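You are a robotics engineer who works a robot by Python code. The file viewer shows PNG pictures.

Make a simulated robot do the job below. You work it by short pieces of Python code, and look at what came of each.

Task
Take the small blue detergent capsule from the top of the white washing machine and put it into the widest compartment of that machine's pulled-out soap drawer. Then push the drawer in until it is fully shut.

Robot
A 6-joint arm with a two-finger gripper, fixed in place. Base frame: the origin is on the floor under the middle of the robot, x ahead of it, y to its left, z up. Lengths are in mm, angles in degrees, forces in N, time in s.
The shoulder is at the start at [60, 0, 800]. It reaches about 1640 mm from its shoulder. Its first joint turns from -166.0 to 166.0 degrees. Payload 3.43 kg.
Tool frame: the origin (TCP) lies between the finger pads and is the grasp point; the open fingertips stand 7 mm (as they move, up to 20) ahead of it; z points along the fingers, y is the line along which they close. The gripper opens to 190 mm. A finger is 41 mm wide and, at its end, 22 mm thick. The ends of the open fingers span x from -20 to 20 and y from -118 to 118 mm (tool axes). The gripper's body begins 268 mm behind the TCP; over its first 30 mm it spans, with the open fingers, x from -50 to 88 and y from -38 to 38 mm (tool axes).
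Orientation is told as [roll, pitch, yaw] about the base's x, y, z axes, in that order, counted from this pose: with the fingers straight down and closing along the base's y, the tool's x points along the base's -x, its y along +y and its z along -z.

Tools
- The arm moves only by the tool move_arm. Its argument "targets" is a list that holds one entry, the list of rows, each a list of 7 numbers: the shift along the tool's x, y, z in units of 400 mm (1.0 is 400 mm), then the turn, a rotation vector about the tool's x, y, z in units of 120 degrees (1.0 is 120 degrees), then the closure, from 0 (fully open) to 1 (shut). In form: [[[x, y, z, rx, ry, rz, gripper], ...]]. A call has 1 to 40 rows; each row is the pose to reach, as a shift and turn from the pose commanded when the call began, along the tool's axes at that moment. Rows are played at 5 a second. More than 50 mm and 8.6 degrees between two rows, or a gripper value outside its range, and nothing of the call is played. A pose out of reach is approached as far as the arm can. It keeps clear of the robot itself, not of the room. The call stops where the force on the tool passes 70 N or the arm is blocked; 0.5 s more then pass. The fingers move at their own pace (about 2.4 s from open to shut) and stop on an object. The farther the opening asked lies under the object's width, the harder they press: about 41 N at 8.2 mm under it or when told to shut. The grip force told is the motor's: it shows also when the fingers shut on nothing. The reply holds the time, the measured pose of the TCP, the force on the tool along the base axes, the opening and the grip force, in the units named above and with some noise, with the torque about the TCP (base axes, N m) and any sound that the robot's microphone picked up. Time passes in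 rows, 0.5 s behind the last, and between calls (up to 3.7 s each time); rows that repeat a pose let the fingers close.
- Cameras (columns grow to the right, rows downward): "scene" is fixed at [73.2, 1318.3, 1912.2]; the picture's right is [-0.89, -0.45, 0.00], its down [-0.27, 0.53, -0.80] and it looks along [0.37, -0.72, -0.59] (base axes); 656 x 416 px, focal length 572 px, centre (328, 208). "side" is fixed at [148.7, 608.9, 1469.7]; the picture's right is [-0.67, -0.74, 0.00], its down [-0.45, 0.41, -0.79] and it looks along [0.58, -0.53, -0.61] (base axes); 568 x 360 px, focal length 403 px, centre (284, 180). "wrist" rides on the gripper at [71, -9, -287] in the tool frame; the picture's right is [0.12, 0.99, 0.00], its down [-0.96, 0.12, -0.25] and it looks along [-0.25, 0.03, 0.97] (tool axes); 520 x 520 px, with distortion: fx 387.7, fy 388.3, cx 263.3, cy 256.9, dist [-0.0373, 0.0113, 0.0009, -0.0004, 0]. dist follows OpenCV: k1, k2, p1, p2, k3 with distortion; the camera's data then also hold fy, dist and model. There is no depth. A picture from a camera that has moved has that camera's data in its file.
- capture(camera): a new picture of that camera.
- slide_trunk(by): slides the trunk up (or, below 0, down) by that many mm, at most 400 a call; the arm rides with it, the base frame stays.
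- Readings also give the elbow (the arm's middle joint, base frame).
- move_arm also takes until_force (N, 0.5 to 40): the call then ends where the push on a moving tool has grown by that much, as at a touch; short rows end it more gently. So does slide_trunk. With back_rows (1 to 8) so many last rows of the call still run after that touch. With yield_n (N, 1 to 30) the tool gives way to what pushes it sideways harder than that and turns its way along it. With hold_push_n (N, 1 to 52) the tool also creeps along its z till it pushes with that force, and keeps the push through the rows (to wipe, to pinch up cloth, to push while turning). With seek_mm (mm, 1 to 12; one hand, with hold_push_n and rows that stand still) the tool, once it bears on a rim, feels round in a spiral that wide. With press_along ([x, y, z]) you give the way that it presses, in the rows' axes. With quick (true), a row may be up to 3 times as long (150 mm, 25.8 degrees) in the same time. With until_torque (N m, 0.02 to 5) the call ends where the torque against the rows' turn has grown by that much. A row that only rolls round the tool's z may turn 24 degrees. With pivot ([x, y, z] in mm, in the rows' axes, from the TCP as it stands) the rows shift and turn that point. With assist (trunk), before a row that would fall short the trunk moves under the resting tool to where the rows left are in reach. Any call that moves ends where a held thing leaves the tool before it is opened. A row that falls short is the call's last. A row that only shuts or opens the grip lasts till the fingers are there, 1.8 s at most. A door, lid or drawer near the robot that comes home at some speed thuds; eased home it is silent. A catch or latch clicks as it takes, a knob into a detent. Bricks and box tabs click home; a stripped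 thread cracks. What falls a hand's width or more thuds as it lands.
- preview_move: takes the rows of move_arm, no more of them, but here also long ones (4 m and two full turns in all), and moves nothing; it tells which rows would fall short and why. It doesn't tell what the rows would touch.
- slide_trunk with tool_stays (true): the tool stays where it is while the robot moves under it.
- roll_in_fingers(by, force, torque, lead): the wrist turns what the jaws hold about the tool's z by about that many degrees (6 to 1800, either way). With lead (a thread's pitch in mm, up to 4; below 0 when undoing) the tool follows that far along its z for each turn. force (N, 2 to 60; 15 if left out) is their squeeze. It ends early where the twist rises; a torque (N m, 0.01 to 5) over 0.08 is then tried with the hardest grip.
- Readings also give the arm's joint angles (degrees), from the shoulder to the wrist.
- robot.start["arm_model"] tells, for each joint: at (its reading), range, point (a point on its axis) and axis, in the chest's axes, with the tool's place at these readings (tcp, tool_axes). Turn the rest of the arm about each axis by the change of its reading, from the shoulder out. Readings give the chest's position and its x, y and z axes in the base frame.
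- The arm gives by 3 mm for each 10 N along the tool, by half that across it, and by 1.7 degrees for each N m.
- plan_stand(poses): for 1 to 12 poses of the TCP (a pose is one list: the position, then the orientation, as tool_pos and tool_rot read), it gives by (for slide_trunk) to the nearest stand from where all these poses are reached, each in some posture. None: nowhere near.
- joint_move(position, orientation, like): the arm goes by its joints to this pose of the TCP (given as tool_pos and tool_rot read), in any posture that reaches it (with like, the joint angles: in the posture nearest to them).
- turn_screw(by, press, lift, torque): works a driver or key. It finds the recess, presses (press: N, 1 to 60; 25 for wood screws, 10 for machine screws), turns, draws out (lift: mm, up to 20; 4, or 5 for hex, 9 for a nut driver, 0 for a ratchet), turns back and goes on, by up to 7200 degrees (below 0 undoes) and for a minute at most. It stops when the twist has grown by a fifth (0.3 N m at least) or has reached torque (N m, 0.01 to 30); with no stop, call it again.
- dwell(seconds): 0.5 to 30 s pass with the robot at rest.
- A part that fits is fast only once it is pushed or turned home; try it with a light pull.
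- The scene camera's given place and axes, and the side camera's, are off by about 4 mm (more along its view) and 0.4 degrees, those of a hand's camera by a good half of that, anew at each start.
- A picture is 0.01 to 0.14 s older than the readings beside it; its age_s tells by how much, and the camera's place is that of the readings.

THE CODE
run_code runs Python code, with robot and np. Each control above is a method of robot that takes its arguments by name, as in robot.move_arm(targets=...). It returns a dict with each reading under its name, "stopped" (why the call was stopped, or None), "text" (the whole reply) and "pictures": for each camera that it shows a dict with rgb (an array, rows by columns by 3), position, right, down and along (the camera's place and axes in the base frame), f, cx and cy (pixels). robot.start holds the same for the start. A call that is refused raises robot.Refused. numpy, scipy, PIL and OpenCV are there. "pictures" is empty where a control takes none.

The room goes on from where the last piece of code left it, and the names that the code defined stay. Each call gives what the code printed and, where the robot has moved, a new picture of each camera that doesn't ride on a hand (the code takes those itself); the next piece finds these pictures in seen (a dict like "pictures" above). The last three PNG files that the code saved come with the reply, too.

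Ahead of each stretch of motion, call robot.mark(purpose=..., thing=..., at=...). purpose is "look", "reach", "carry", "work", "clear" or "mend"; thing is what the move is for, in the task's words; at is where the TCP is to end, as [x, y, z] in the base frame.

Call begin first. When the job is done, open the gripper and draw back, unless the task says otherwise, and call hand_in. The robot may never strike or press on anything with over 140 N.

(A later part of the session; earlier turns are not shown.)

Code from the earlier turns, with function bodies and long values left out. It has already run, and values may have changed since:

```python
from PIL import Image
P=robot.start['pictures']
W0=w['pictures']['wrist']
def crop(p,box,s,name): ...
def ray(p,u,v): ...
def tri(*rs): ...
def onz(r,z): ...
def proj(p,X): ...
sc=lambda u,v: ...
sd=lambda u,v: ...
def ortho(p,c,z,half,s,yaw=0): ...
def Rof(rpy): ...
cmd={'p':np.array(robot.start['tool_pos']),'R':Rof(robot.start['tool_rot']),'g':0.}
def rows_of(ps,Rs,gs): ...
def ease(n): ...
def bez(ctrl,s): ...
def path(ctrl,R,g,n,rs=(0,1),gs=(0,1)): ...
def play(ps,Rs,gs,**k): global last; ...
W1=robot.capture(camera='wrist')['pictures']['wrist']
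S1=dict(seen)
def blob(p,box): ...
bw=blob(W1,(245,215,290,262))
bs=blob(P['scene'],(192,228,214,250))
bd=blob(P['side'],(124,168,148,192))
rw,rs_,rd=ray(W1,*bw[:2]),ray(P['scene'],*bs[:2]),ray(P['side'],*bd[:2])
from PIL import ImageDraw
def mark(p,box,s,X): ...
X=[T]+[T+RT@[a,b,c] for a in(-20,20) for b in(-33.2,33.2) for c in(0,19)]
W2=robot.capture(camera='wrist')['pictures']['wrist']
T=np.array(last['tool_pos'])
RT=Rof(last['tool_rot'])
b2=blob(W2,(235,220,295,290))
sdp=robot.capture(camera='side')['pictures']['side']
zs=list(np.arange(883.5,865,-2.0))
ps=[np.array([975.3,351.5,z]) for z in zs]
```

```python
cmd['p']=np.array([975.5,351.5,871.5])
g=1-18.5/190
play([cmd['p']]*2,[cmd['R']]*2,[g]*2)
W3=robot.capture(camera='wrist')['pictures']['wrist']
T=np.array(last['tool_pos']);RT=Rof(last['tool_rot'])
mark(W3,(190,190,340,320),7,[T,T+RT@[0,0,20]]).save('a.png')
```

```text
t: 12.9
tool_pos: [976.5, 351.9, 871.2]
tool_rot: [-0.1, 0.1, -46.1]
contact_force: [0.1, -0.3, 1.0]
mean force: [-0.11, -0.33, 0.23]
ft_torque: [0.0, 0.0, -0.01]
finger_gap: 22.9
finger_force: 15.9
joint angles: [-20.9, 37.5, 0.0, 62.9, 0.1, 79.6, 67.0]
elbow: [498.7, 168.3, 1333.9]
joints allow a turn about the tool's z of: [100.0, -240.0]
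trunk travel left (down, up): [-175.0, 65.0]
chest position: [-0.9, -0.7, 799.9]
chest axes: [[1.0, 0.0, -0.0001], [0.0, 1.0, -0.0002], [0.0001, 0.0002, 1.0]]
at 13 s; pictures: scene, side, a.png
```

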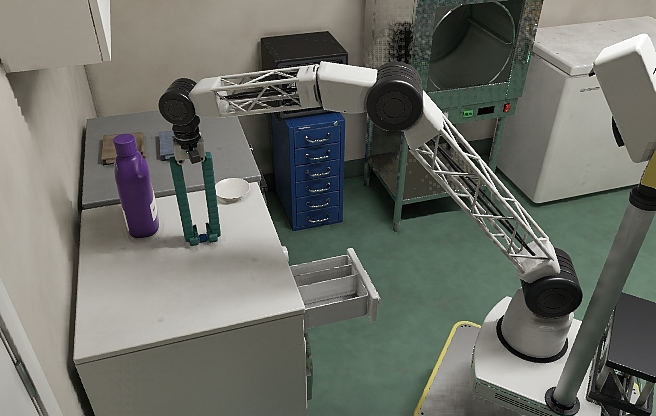

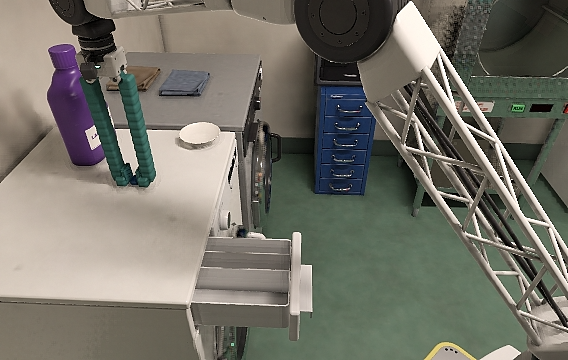

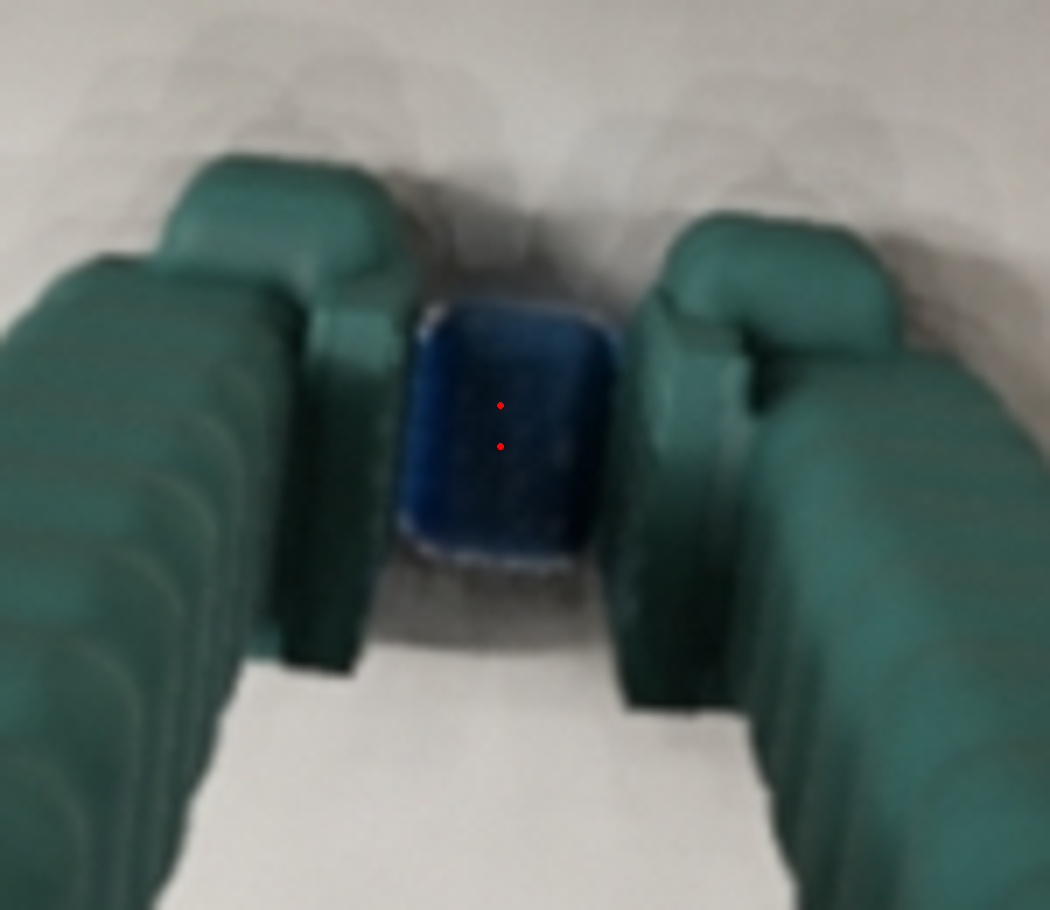

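```python
tgt=[569,334,895]
pl=path([[975,351.5,960],[800,345,950],[575,334,975],tgt],Rof([0,0,-45.5]),cmd['g'],17)
print(np.linalg.norm(np.diff(pl[0],axis=0),axis=1).max(), np.array(pl[0]))
robot.mark(purpose='carry',thing='blue detergent capsule',at=[569,334,780])
play(*pl)
W4=robot.capture(camera='wrist')['pictures']['wrist']; r4=last
crop(W4,(0,0,520,520),2,'c.png')
Image.fromarray(ortho(W4,(569,334),820,175,3,45)).save('a.png')
```

```text
42.55331179065899 [[975.3 351.5 875.4]
 [973.2 351.4 886.8]
 [963.9 351.1 903.2]
 [943.9 350.3 919.1]
 [915.  349.1 931.3]
 [880.  347.7 940. ]
 [840.8 346.  945.9]
 [799.1 344.2 949.6]
 [756.6 342.4 951.2]
 [714.9 340.5 950.8]
 [675.3 338.8 948.2]
 [639.5 337.1 943. ]
 [609.2 335.8 935. ]
 [586.4 334.7 923.5]
 [573.5 334.2 909.8]
 [569.5 334.  898.9]
 [569.  334.  895. ]]
t: 16.6
tool_pos: [569.3, 335.1, 893.5]
tool_rot: [-0.2, 0.2, -45.5]
contact_force: [0.1, -0.3, -0.3]
ft_torque: [0.02, 0.04, 0.01]
finger_gap: 22.9
finger_force: 16.1
joint angles: [-33.2, 6.8, 0.0, 109.7, 0.2, 63.6, 78.6]
elbow: [165.6, 73.8, 1498.0]
joints allow a turn about the tool's z of: [90.0, -250.0]
trunk travel left (down, up): [-175.0, 65.0]
chest position: [-0.9, -0.7, 799.9]
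chest axes: [[1.0, 0.0, -0.0001], [0.0, 1.0, -0.0002], [0.0001, 0.0002, 1.0]]
at 17 s; pictures: scene, side, c.png, a.png
```

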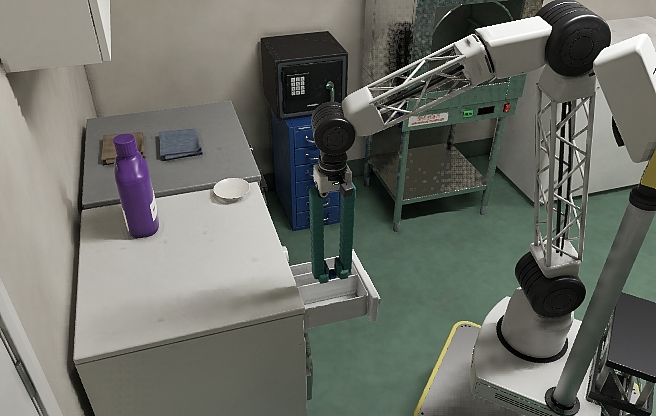

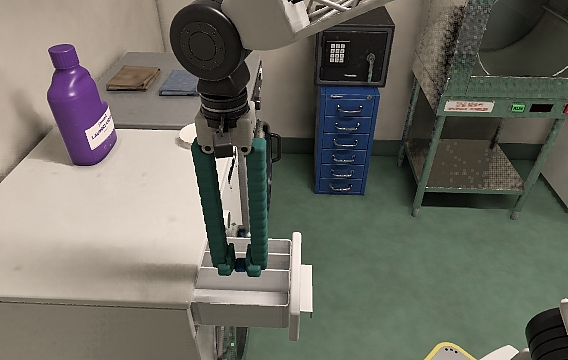

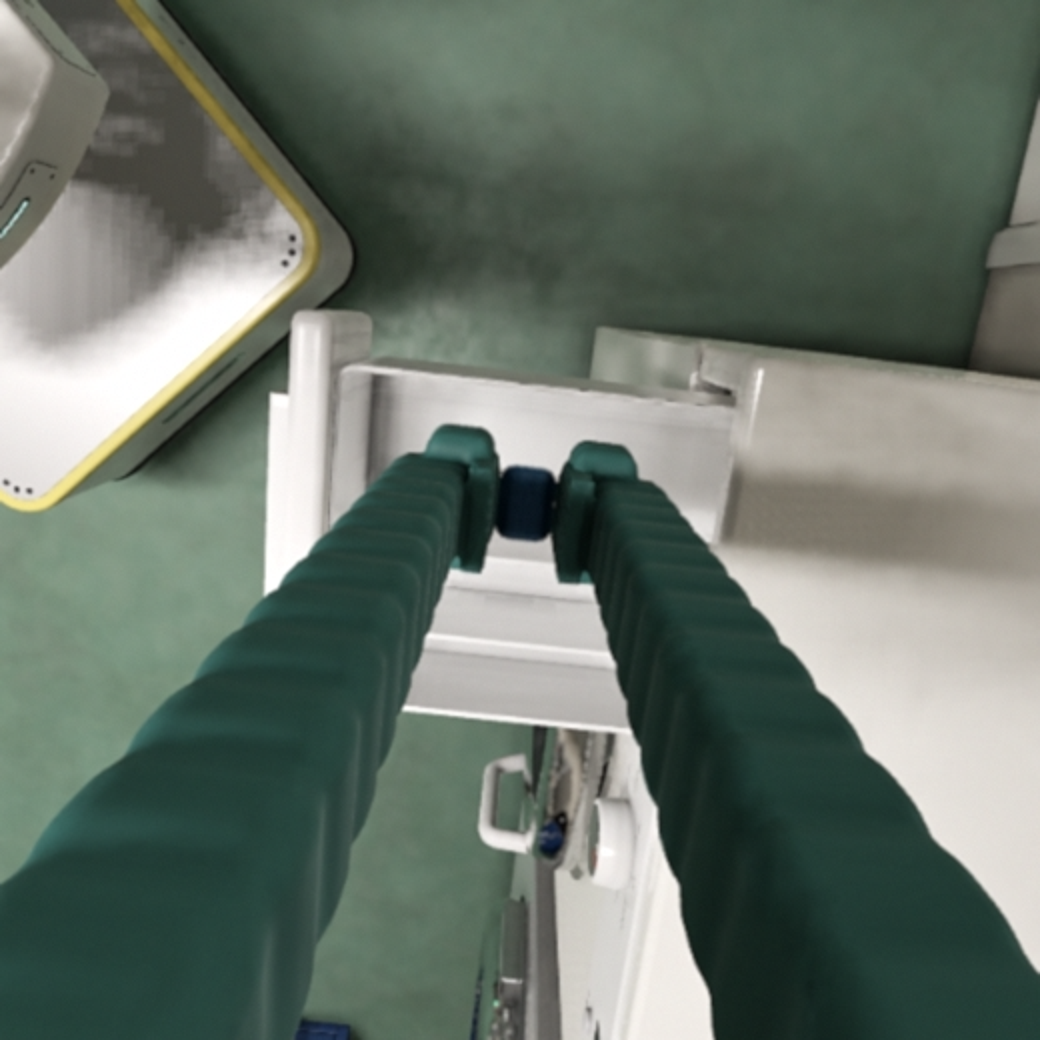

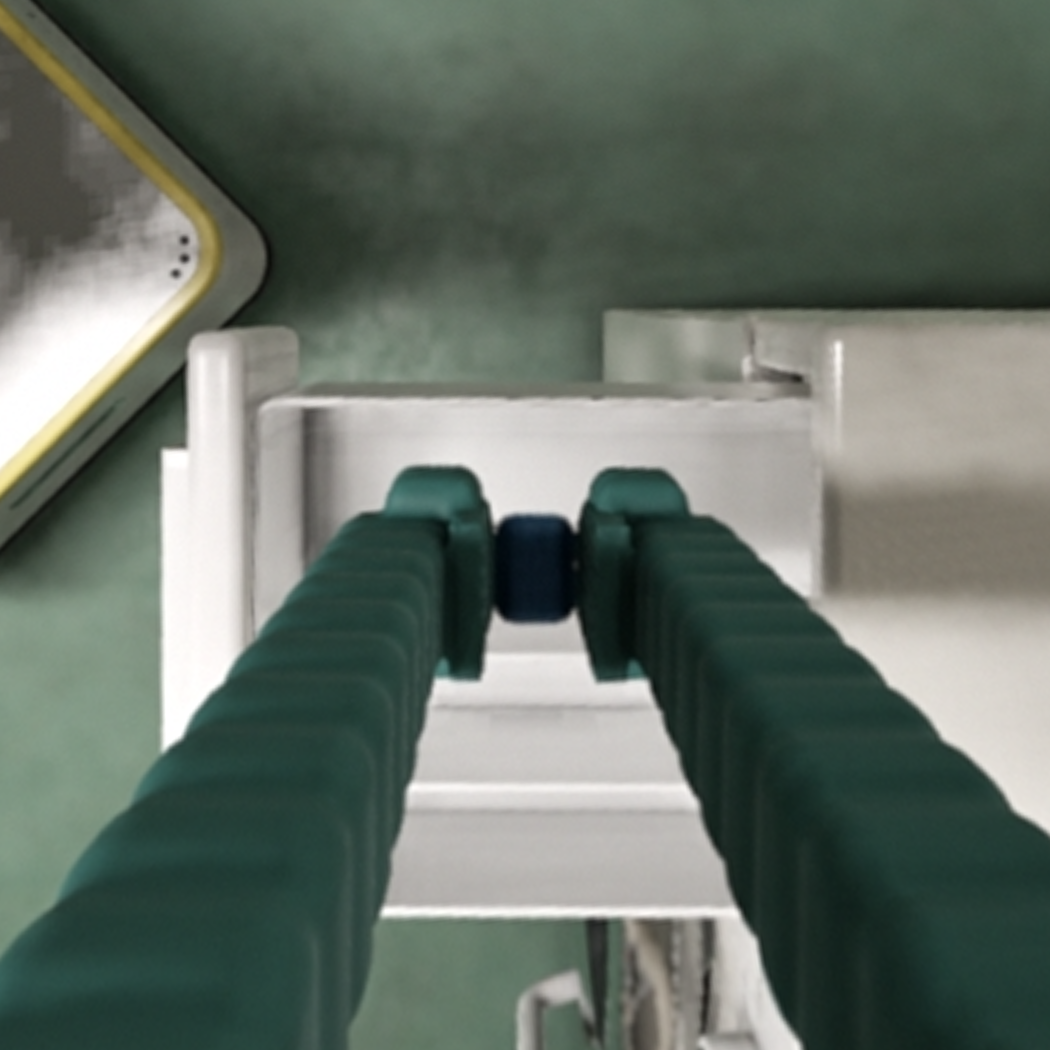

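```python
c45=np.array([np.cos(np.radians(44.7)),np.sin(np.radians(44.7)),0]); l45=np.array([-c45[1],c45[0],0]); O=np.array([569,334,0.])
M=lambda X: np.array([(X-O)@c45,(X-O)@l45,X[2]])
B=lambda a,b,z: O+a*c45+b*l45+[0,0,z]
wr=lambda u,v: ray(W4,u/2,v/2)
for k,rs in {'rim corner':(wr(345,368),sd(888,778),sc(988,625)),'front near top':(wr(310,318),sd(925,820),sc(1025,638)),
 'handle near':(wr(270,394),sd(1012,808)),'top corner':(wr(752,366),sd(390,762),sc(670,692)),'front near bot inner':(wr(370,316),sd(897,950))}.items():
    x,e=tri(*rs); print(k,x,M(x),e)
# side camera: floor line of the divider, rim lines
for name,(u,v) in {'floor':(700,702),'div':(700,594),'near':(700,772),'near bot':(700,884)}.items():
    o,d=sd(u,v); b=-43 if name in('floor','div') else 42
    t=(b-(o-O)@l45)/(d@l45); print(name,M(o+t*d))
crop(W4,(120,140,260,320),6,'a.png'); crop(P['side'],(275,225,325,345),9,'b.png'); crop(W0,(470,80,520,190),9,'c.png')
```

```text
rim corner [477.1 299.3 817.5] [-89.7  39.9 817.5] [2.1, 1.8, 3.2]
front near top [452.3 303.9 823.3] [-104.1   60.7  823.3] [0.6, 1.4, 1.7]
handle near [459.1 249.7 771.1] [-137.4   17.3  771.1] [0.6, 0.6]
top corner [588.8 442.6 847.9] [ 90.5  63.2 847.9] [1.0, 1.5, 1.7]
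front near bot inner [458.4 312.9 740.9] [-93.5  62.8 740.9] [0.7, 0.7]
floor [ -5.  -43.  749.9]
div [ -8.7 -43.  821.2]
near [-18.7  42.  822. ]
near bot [-14.8  42.  747.5]
at 17 s; pictures: a.png, b.png, c.png
```

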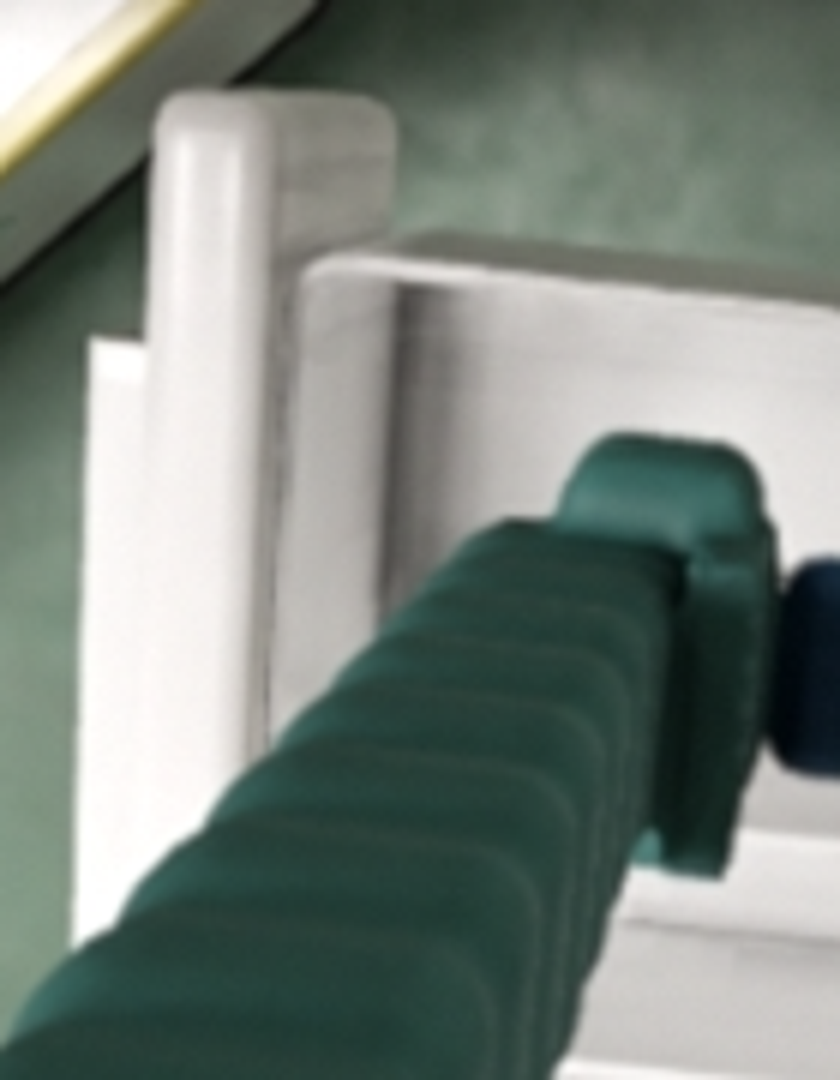

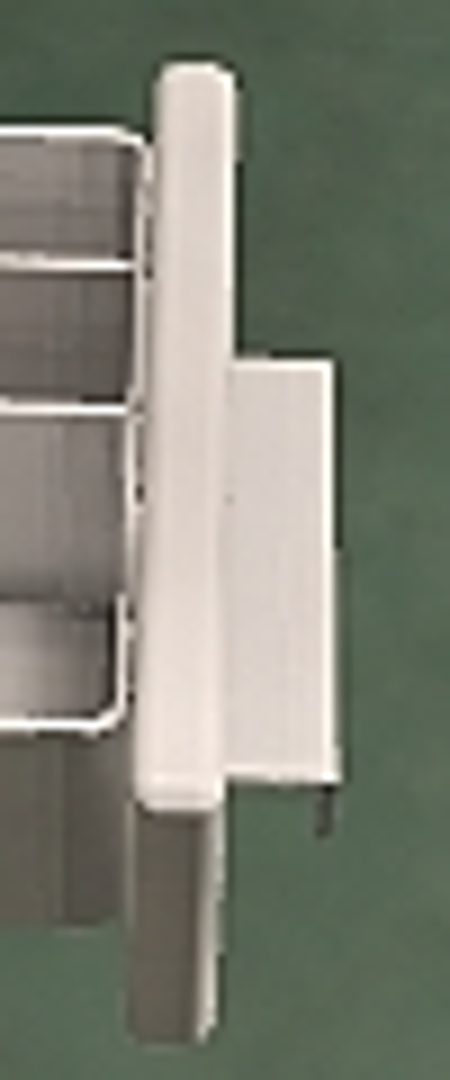

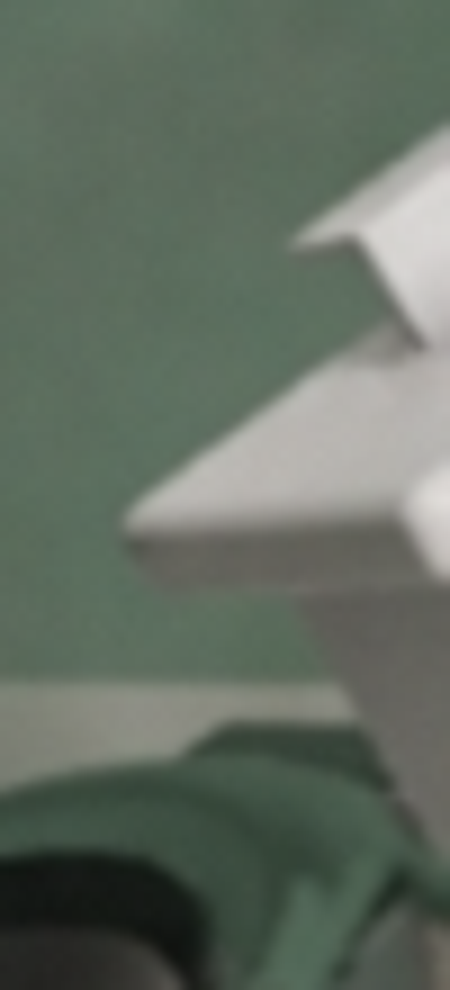

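```python
robot.mark(purpose='carry',thing='blue detergent capsule',at=[569,333,771])
play(*path([[569,333,780]],cmd['R'],cmd['g'],7))
if not last['stopped']:
    ps=[np.array([569,333,z]) for z in np.arange(778,761,-2.0)]
    play(ps,[cmd['R']]*len(ps),[cmd['g']]*len(ps),until_force=2.0)
W5=robot.capture(camera='wrist')['pictures']['wrist']
crop(W5,(100,120,420,400),3,'c.png')
```

```text
t: 18.4
tool_pos: [569.2, 334.2, 779.9]
tool_rot: [0.1, 0.1, -45.6]
contact_force: [0.7, 0.5, -0.4]
ft_torque: [0.01, -0.01, 0.0]
finger_gap: 22.9
finger_force: 15.9
joint angles: [-33.2, 11.1, 0.0, 118.5, 0.1, 50.3, 78.7]
elbow: [212.1, 101.2, 1483.6]
joints allow a turn about the tool's z of: [90.0, -250.0]
trunk travel left (down, up): [-175.0, 65.0]
chest position: [-1.0, -0.7, 799.9]
chest axes: [[1.0, 0.0, -0.0001], [0.0, 1.0, -0.0002], [0.0001, 0.0002, 1.0]]
t: 20.6
tool_pos: [570.1, 333.7, 763.2]
tool_rot: [0.1, 0.1, -45.6]
contact_force: [0.8, -0.3, -0.2]
ft_torque: [-0.01, 0.06, -0.03]
finger_gap: 22.9
finger_force: 16.2
joint angles: [-33.2, 12.0, 0.0, 119.6, 0.1, 48.3, 78.6]
elbow: [220.0, 107.3, 1479.1]
joints allow a turn about the tool's z of: [90.0, -250.0]
trunk travel left (down, up): [-175.0, 65.0]
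chest position: [-0.9, -0.7, 799.9]
chest axes: [[1.0, 0.0, -0.0001], [0.0, 1.0, -0.0002], [0.0001, 0.0002, 1.0]]
at 21 s; pictures: scene, side, c.png
```

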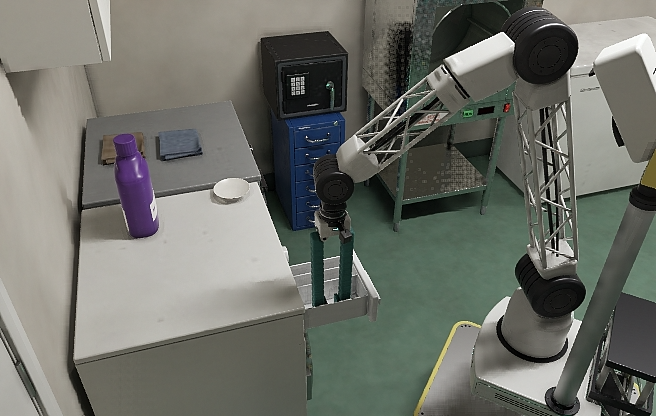

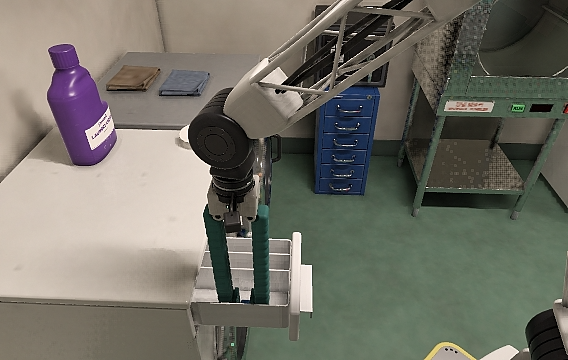

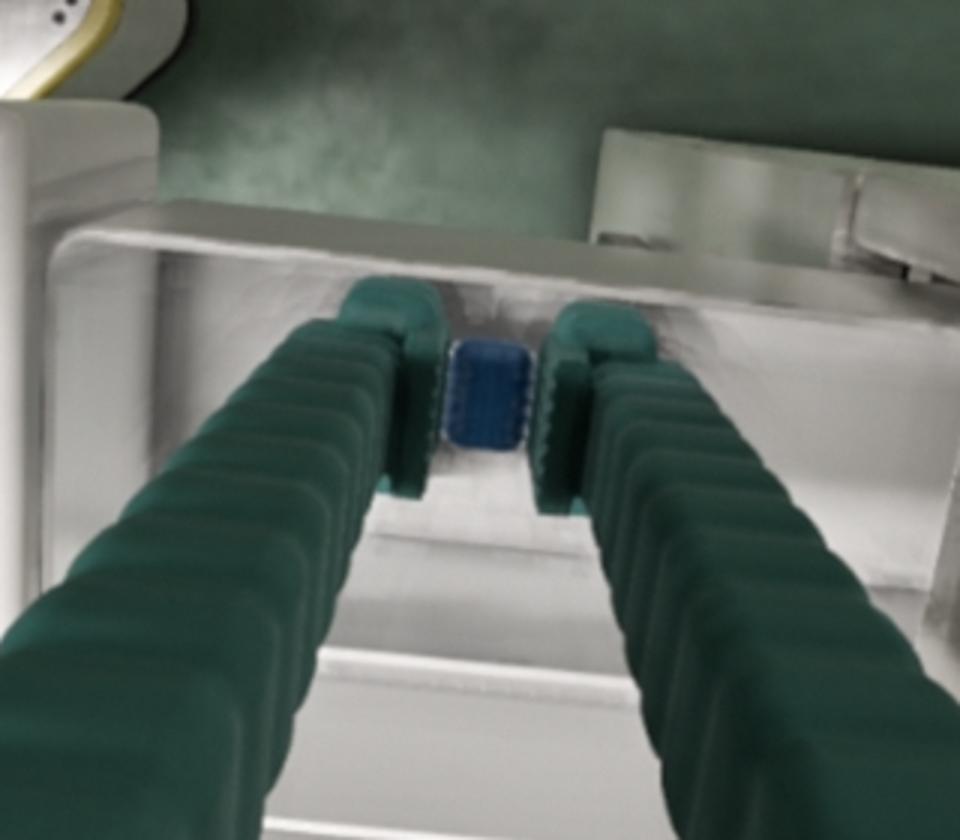

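```python
def line2(*rs):
    A=[];b=[]
    for o,d in rs:
        o2=M(o)[1:]; d2=np.array([d@l45,d[2]]); n=np.array([-d2[1],d2[0]]); n/=np.linalg.norm(n); A.append(n); b.append(n@o2)
    return np.linalg.lstsq(np.array(A),np.array(b),rcond=None)[0]
w5=lambda u,v: ray(W5,100+u/3,120+v/3)
print('div floor',line2(wr(520,595),w5(480,546)), line2(w5(480,546),sd(700,702)))
print('div rim',line2(wr(520,560),w5(480,660)), line2(w5(480,660),sd(700,594)))
print('near rim',line2(wr(520,383),w5(480,275)), line2(w5(480,275),sd(700,772)))
print('near bottom',line2(wr(520,372),w5(480,230)), line2(w5(480,230),sd(700,884)))
crop(seen['side'],(190,270,320,345),9,'a.png')
crop(seen['scene'],(290,270,390,335),10,'b.png')
```

```text
div floor [ -990.3 -1734.1] [-43.6 749. ]
div rim [-43.2 818.7] [-40.5 824.3]
near rim [ 45.4 859.5] [ 40.  819.1]
near bottom [ 43.7 766.8] [ 41.9 747.3]
at 21 s; pictures: a.png, b.png
```

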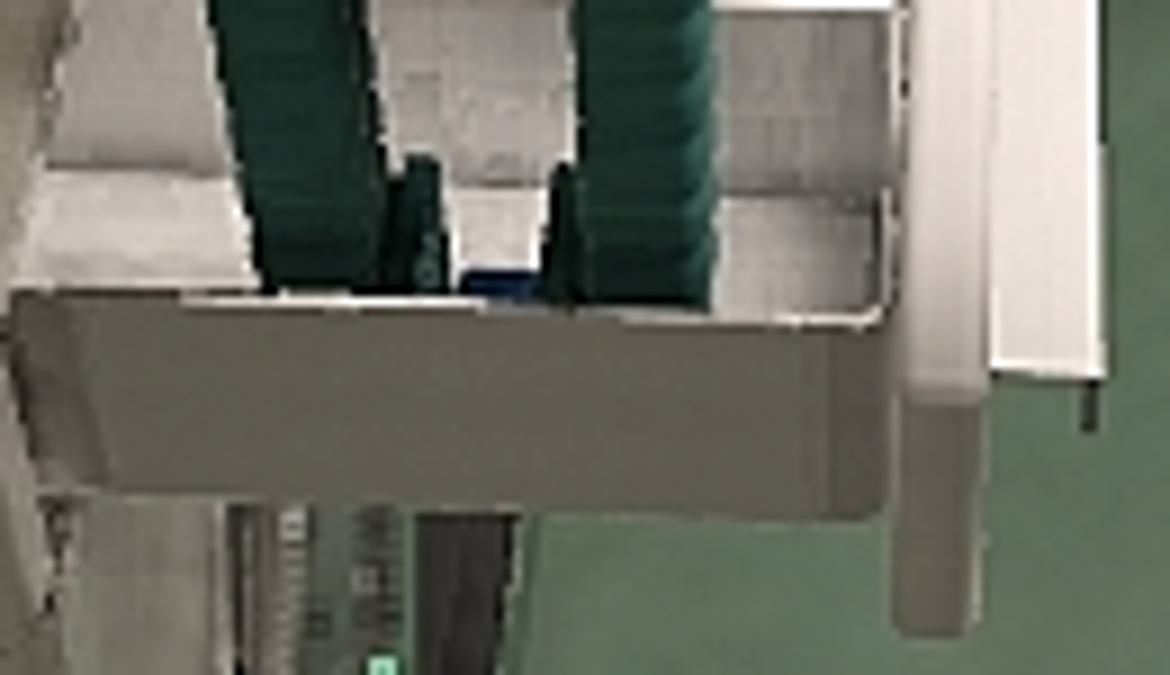

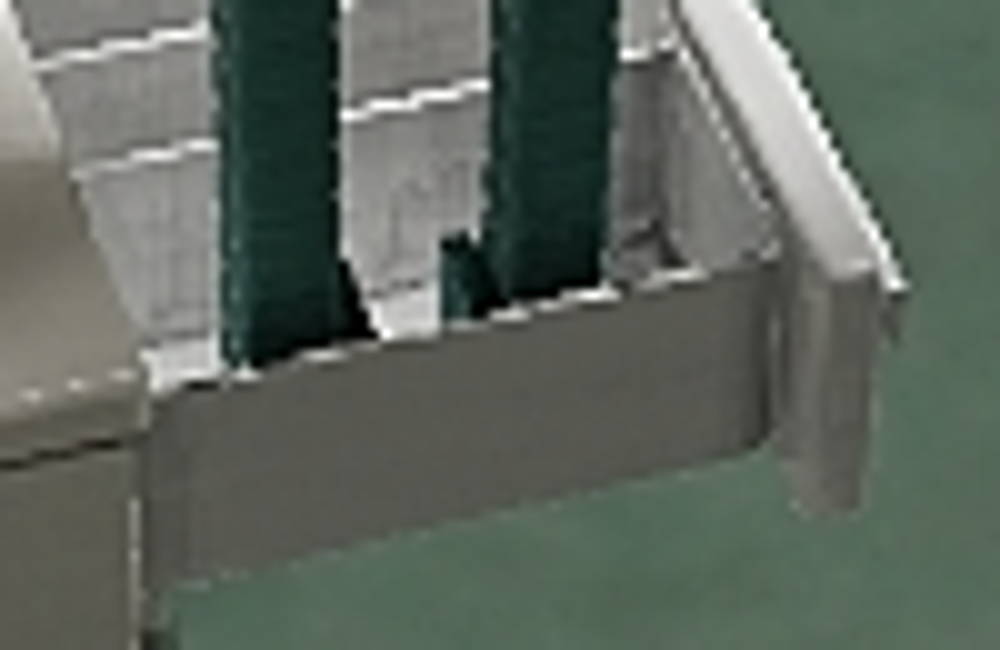

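```python
robot.mark(purpose='carry',thing='blue detergent capsule',at=[569,333,760])
ps=[np.array([569,333,z]) for z in np.arange(760.5,752,-1.5)]
play(ps,[cmd['R']]*len(ps),[cmd['g']]*len(ps),until_force=2.0)
W6=robot.capture(camera='wrist')['pictures']['wrist']
crop(W6,(100,120,420,400),3,'c.png')
```

```text
t: 21.6
tool_pos: [570.3, 333.6, 763.1]
tool_rot: [0.1, 0.1, -45.6]
contact_force: [-0.7, 0.2, 1.1]
ft_torque: [0.01, 0.01, 0.04]
finger_gap: 22.9
finger_force: 15.6
joint angles: [-33.1, 12.0, 0.0, 119.6, 0.2, 48.3, 78.6]
elbow: [220.0, 107.3, 1479.1]
joints allow a turn about the tool's z of: [90.0, -250.0]
trunk travel left (down, up): [-175.0, 65.0]
chest position: [-1.0, -0.7, 799.9]
chest axes: [[1.0, 0.0, 0.0], [0.0, 1.0, -0.0002], [0.0, 0.0002, 1.0]]
stopped in row 2: the force on the tool changed by as much as was asked; the commanded pose now lies on the row's line, as far along as the tool got
at 22 s; pictures: scene, side, c.png
```

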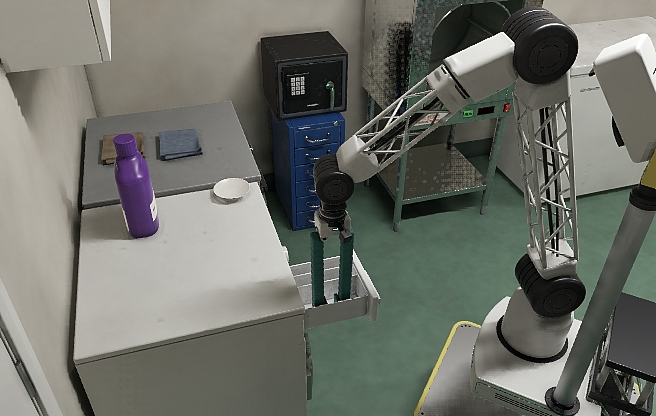

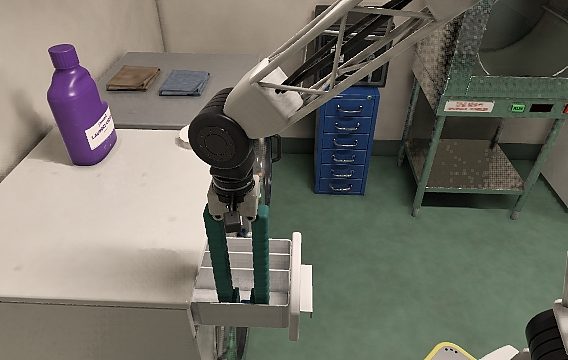

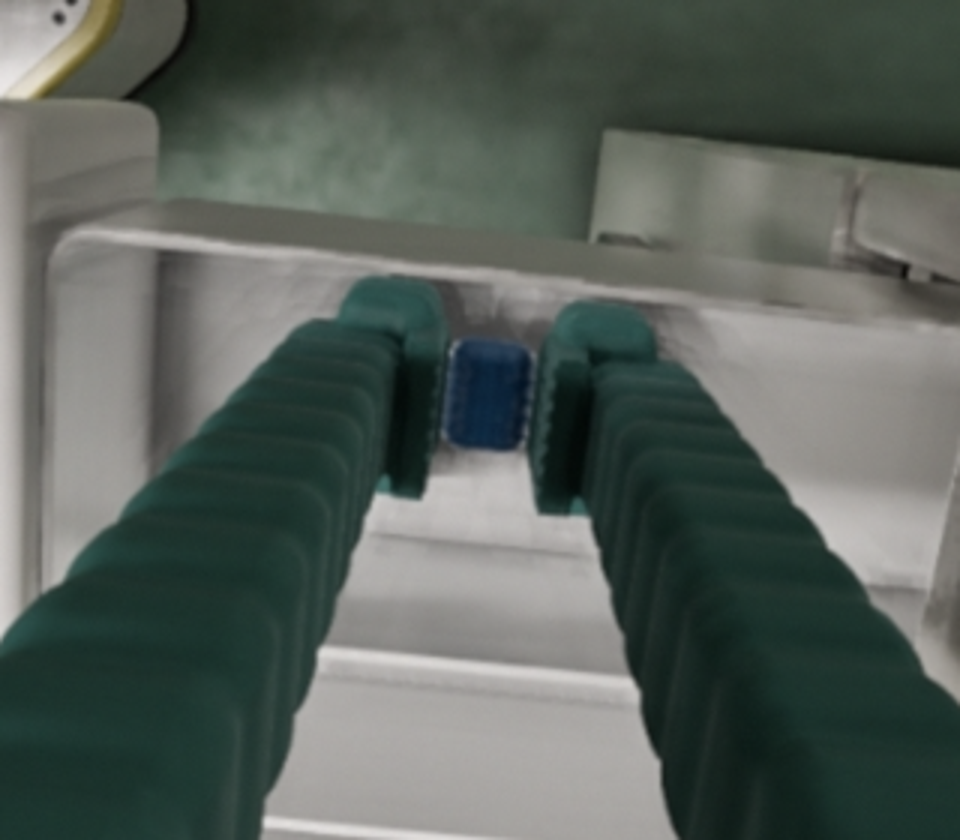

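```python
cmd['p']=np.array([569,333,762.]); cmd['R']=Rof([0,0,-45.5])
robot.mark(purpose='clear',thing='blue detergent capsule',at=[569,333,860])
play([cmd['p']],[cmd['R']],[1-42/190])
W7=robot.capture(camera='wrist')['pictures']['wrist']
crop(W7,(100,120,420,400),3,'a.png')
# path: straight up out of the tray, over the front panel, down before the handle
wp=np.array([M(cmd['p']),[0,0,800],[-2,-1,850],[-30,-8,880],[-100,-24,888],[-170,-39,876],[-198,-43,835],[-200,-43,790],[-198,-43,748]])
d=np.r_[0,np.cumsum(np.linalg.norm(np.diff(wp,axis=0),axis=1))]
from scipy.interpolate import PchipInterpolator
cs=PchipInterpolator(d,wp); e=ease(18); q=cs(e*d[-1]); ps=[B(*x) for x in q]
gs=[cmd['g']+(1-cmd['g'])*np.clip((x-.3)/.4,0,1) for x in e]
print(q, np.linalg.norm(np.diff(ps,axis=0),axis=1).max())
pv=robot.preview_move(targets=[rows_of(ps,[cmd['R']]*18,gs)]); print(pv['text'])
```

```text
t: 22.5
tool_pos: [570.4, 333.7, 762.9]
tool_rot: [0.1, 0.1, -45.6]
contact_force: [0.6, 0.2, -0.5]
mean force: [-0.01, 0.02, 0.35]
ft_torque: [0.03, 0.04, -0.01]
finger_gap: 41.6
finger_force: 0.0
joint angles: [-33.2, 12.0, 0.0, 119.6, 0.1, 48.3, 78.6]
elbow: [220.0, 107.3, 1479.1]
joints allow a turn about the tool's z of: [90.0, -250.0]
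trunk travel left (down, up): [-175.0, 65.0]
chest position: [-1.0, -0.7, 799.9]
chest axes: [[1.0, 0.0, -0.0001], [0.0, 1.0, -0.0002], [0.0001, 0.0002, 1.0]]
[[  -0.6   -0.6  765.1]
 [  -0.3   -0.3  774.4]
 [  -0.    -0.1  789.6]
 [  -0.1   -0.   810.4]
 [  -1.    -0.5  836.7]
 [  -7.9   -2.6  863.1]
 [ -34.6   -9.1  881.1]
 [ -67.6  -16.7  886.3]
 [-103.7  -24.8  888. ]
 [-140.7  -33.1  884. ]
 [-171.1  -39.2  875.5]
 [-193.1  -42.4  850.4]
 [-199.   -43.   822. ]
 [-200.   -43.   796.1]
 [-199.8  -43.   775.5]
 [-199.   -43.   760.4]
 [-198.3  -43.   751.1]
 [-198.   -43.   748. ]] 38.13889347504787
every row is in reach
at 23 s; pictures: scene, side, a.png
```

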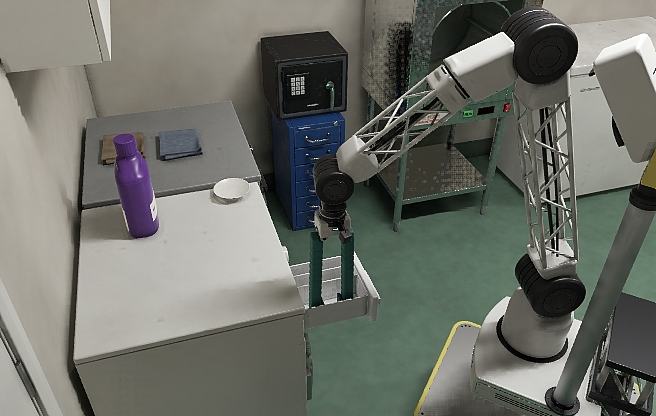

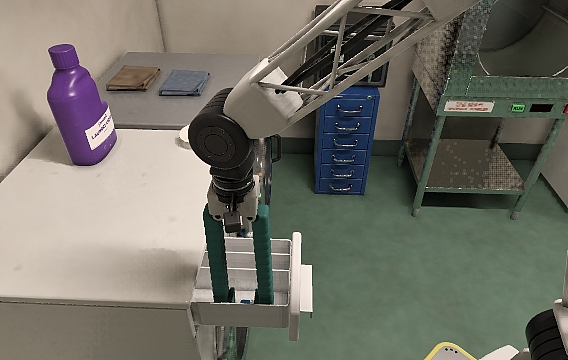

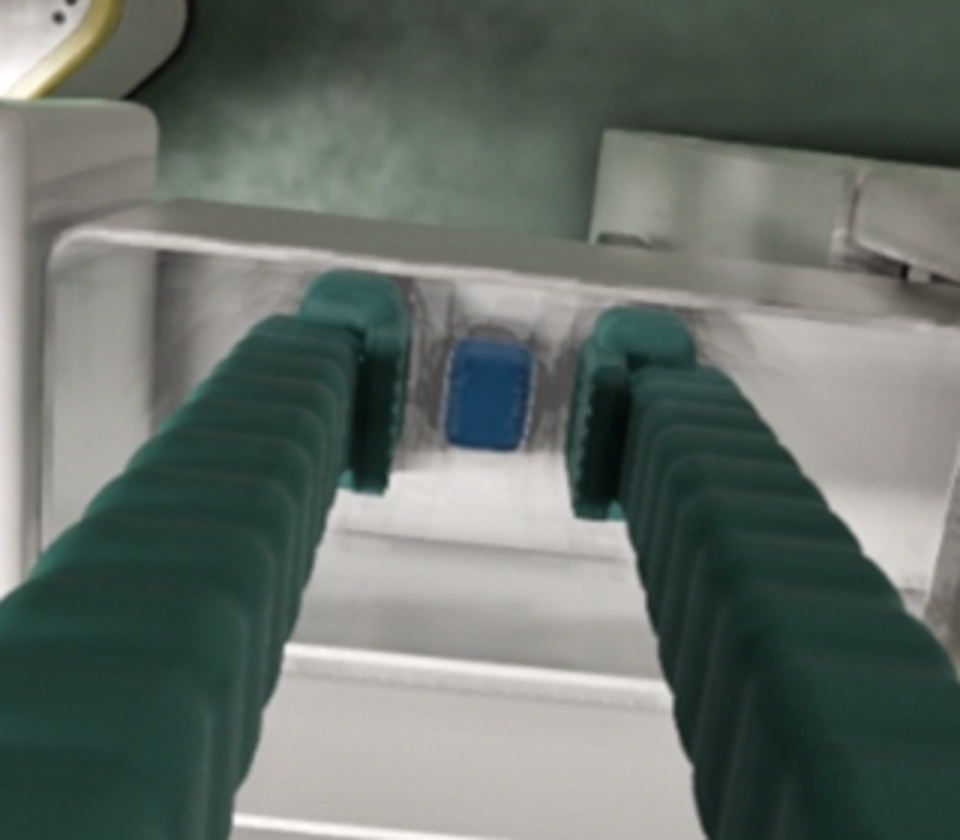

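```python
robot.mark(purpose='reach',thing='soap drawer',at=[float(x) for x in ps[-1]])
play(ps,[cmd['R']]*18,gs)
W8=robot.capture(camera='wrist')['pictures']['wrist']
crop(W8,(0,0,520,520),2,'c.png')
s8=robot.capture(camera='side')['pictures']['side']; crop(s8,(180,200,400,360),5,'a.png')
```

```text
t: 26.5
tool_pos: [459.0, 163.9, 747.9]
tool_rot: [-0.1, 0.1, -45.6]
contact_force: [0.2, 0.2, -0.4]
ft_torque: [-0.01, -0.01, -0.01]
finger_gap: 0.0
finger_force: 37.9
joint angles: [-22.5, 0.2, 0.0, 137.0, -0.1, 42.8, 68.2]
elbow: [107.7, 19.2, 1506.6]
joints allow a turn about the tool's z of: [100.0, -240.0]
trunk travel left (down, up): [-175.0, 65.0]
chest position: [-1.0, -0.7, 799.9]
chest axes: [[1.0, 0.0, -0.0001], [0.0, 1.0, -0.0001], [0.0001, 0.0001, 1.0]]
at 27 s; pictures: scene, side, c.png, a.png
```

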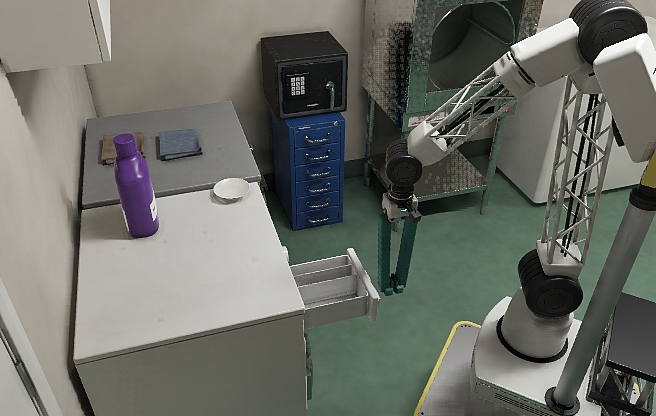

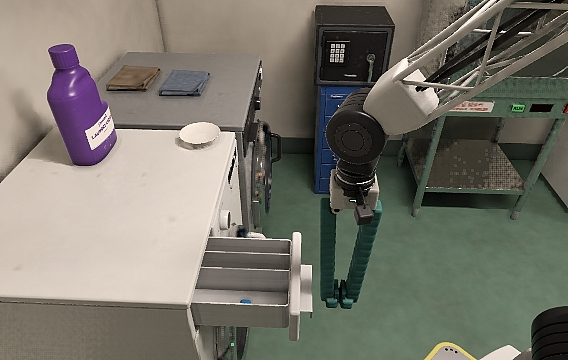

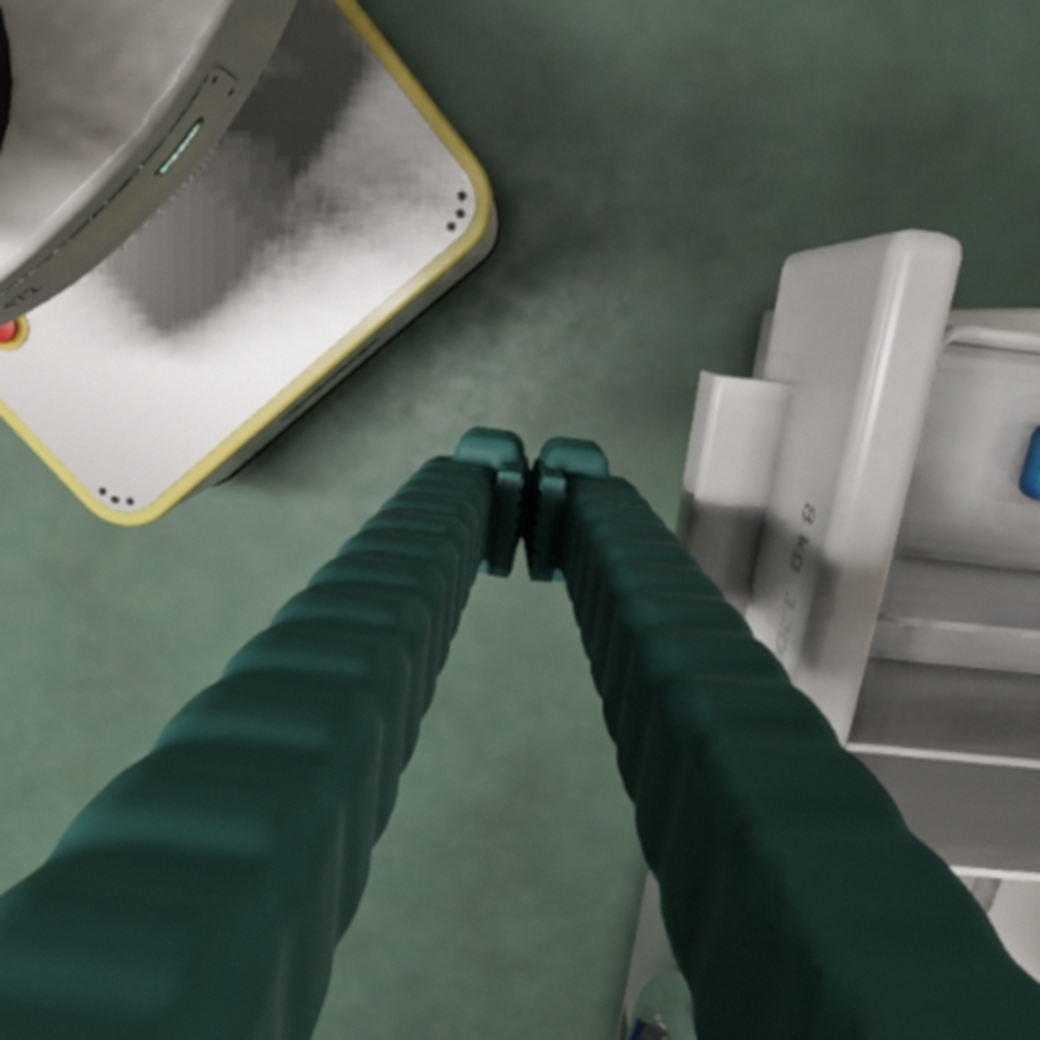

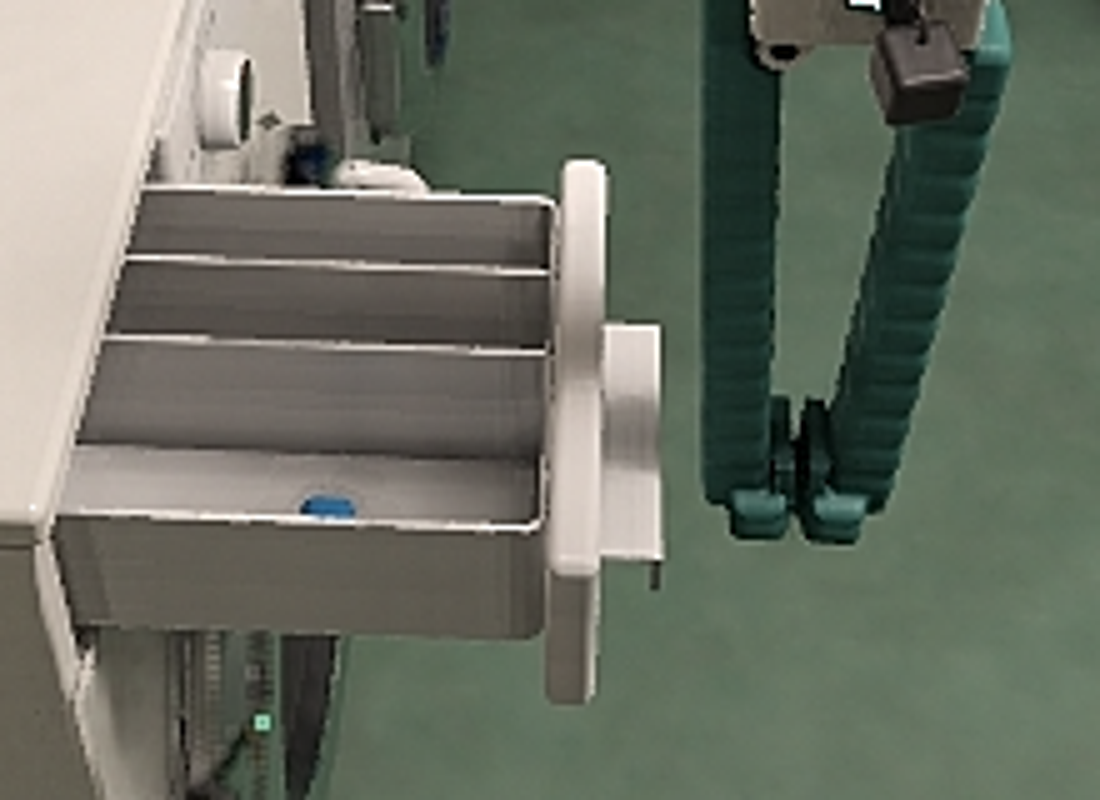

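```python
w8=lambda u,v: ray(W8,u/2,v/2)
x,e_=tri(w8(714,378),sd(1012,808),wr(270,408)); print('handle top corner',M(x),e_)
tgt=B(-22,-43,748)
robot.mark(purpose='work',thing='soap drawer',at=[float(x) for x in B(8,-43,748)])
play(*path([tgt],cmd['R'],1.0,17))
W9=robot.capture(camera='wrist')['pictures']['wrist']
crop(W9,(0,0,520,520),2,'c.png')
s9=robot.capture(camera='side')['pictures']['side']; crop(s9,(150,200,330,360),6,'a.png')
print(M(np.array(last['tool_pos'])))
```

```text
handle top corner [-137.4   12.8  767.1] [2.3, 1.3, 3.2]
t: 30.3
tool_pos: [582.5, 289.3, 749.4]
tool_rot: [0.0, 0.1, -45.6]
contact_force: [-1.7, 0.5, 0.5]
ft_torque: [0.04, -0.07, 0.08]
finger_gap: 0.0
finger_force: 38.2
joint angles: [-28.9, 12.0, 0.0, 121.5, -0.1, 46.5, 74.5]
elbow: [231.2, 91.5, 1480.0]
joints allow a turn about the tool's z of: [90.0, -240.0]
trunk travel left (down, up): [-175.0, 65.0]
chest position: [-1.0, -0.7, 799.9]
chest axes: [[1.0, 0.0, 0.0], [0.0, 1.0, -0.0001], [0.0, 0.0001, 1.0]]
[-21.8 -41.3 749.4]
at 30 s; pictures: scene, side, c.png, a.png
```

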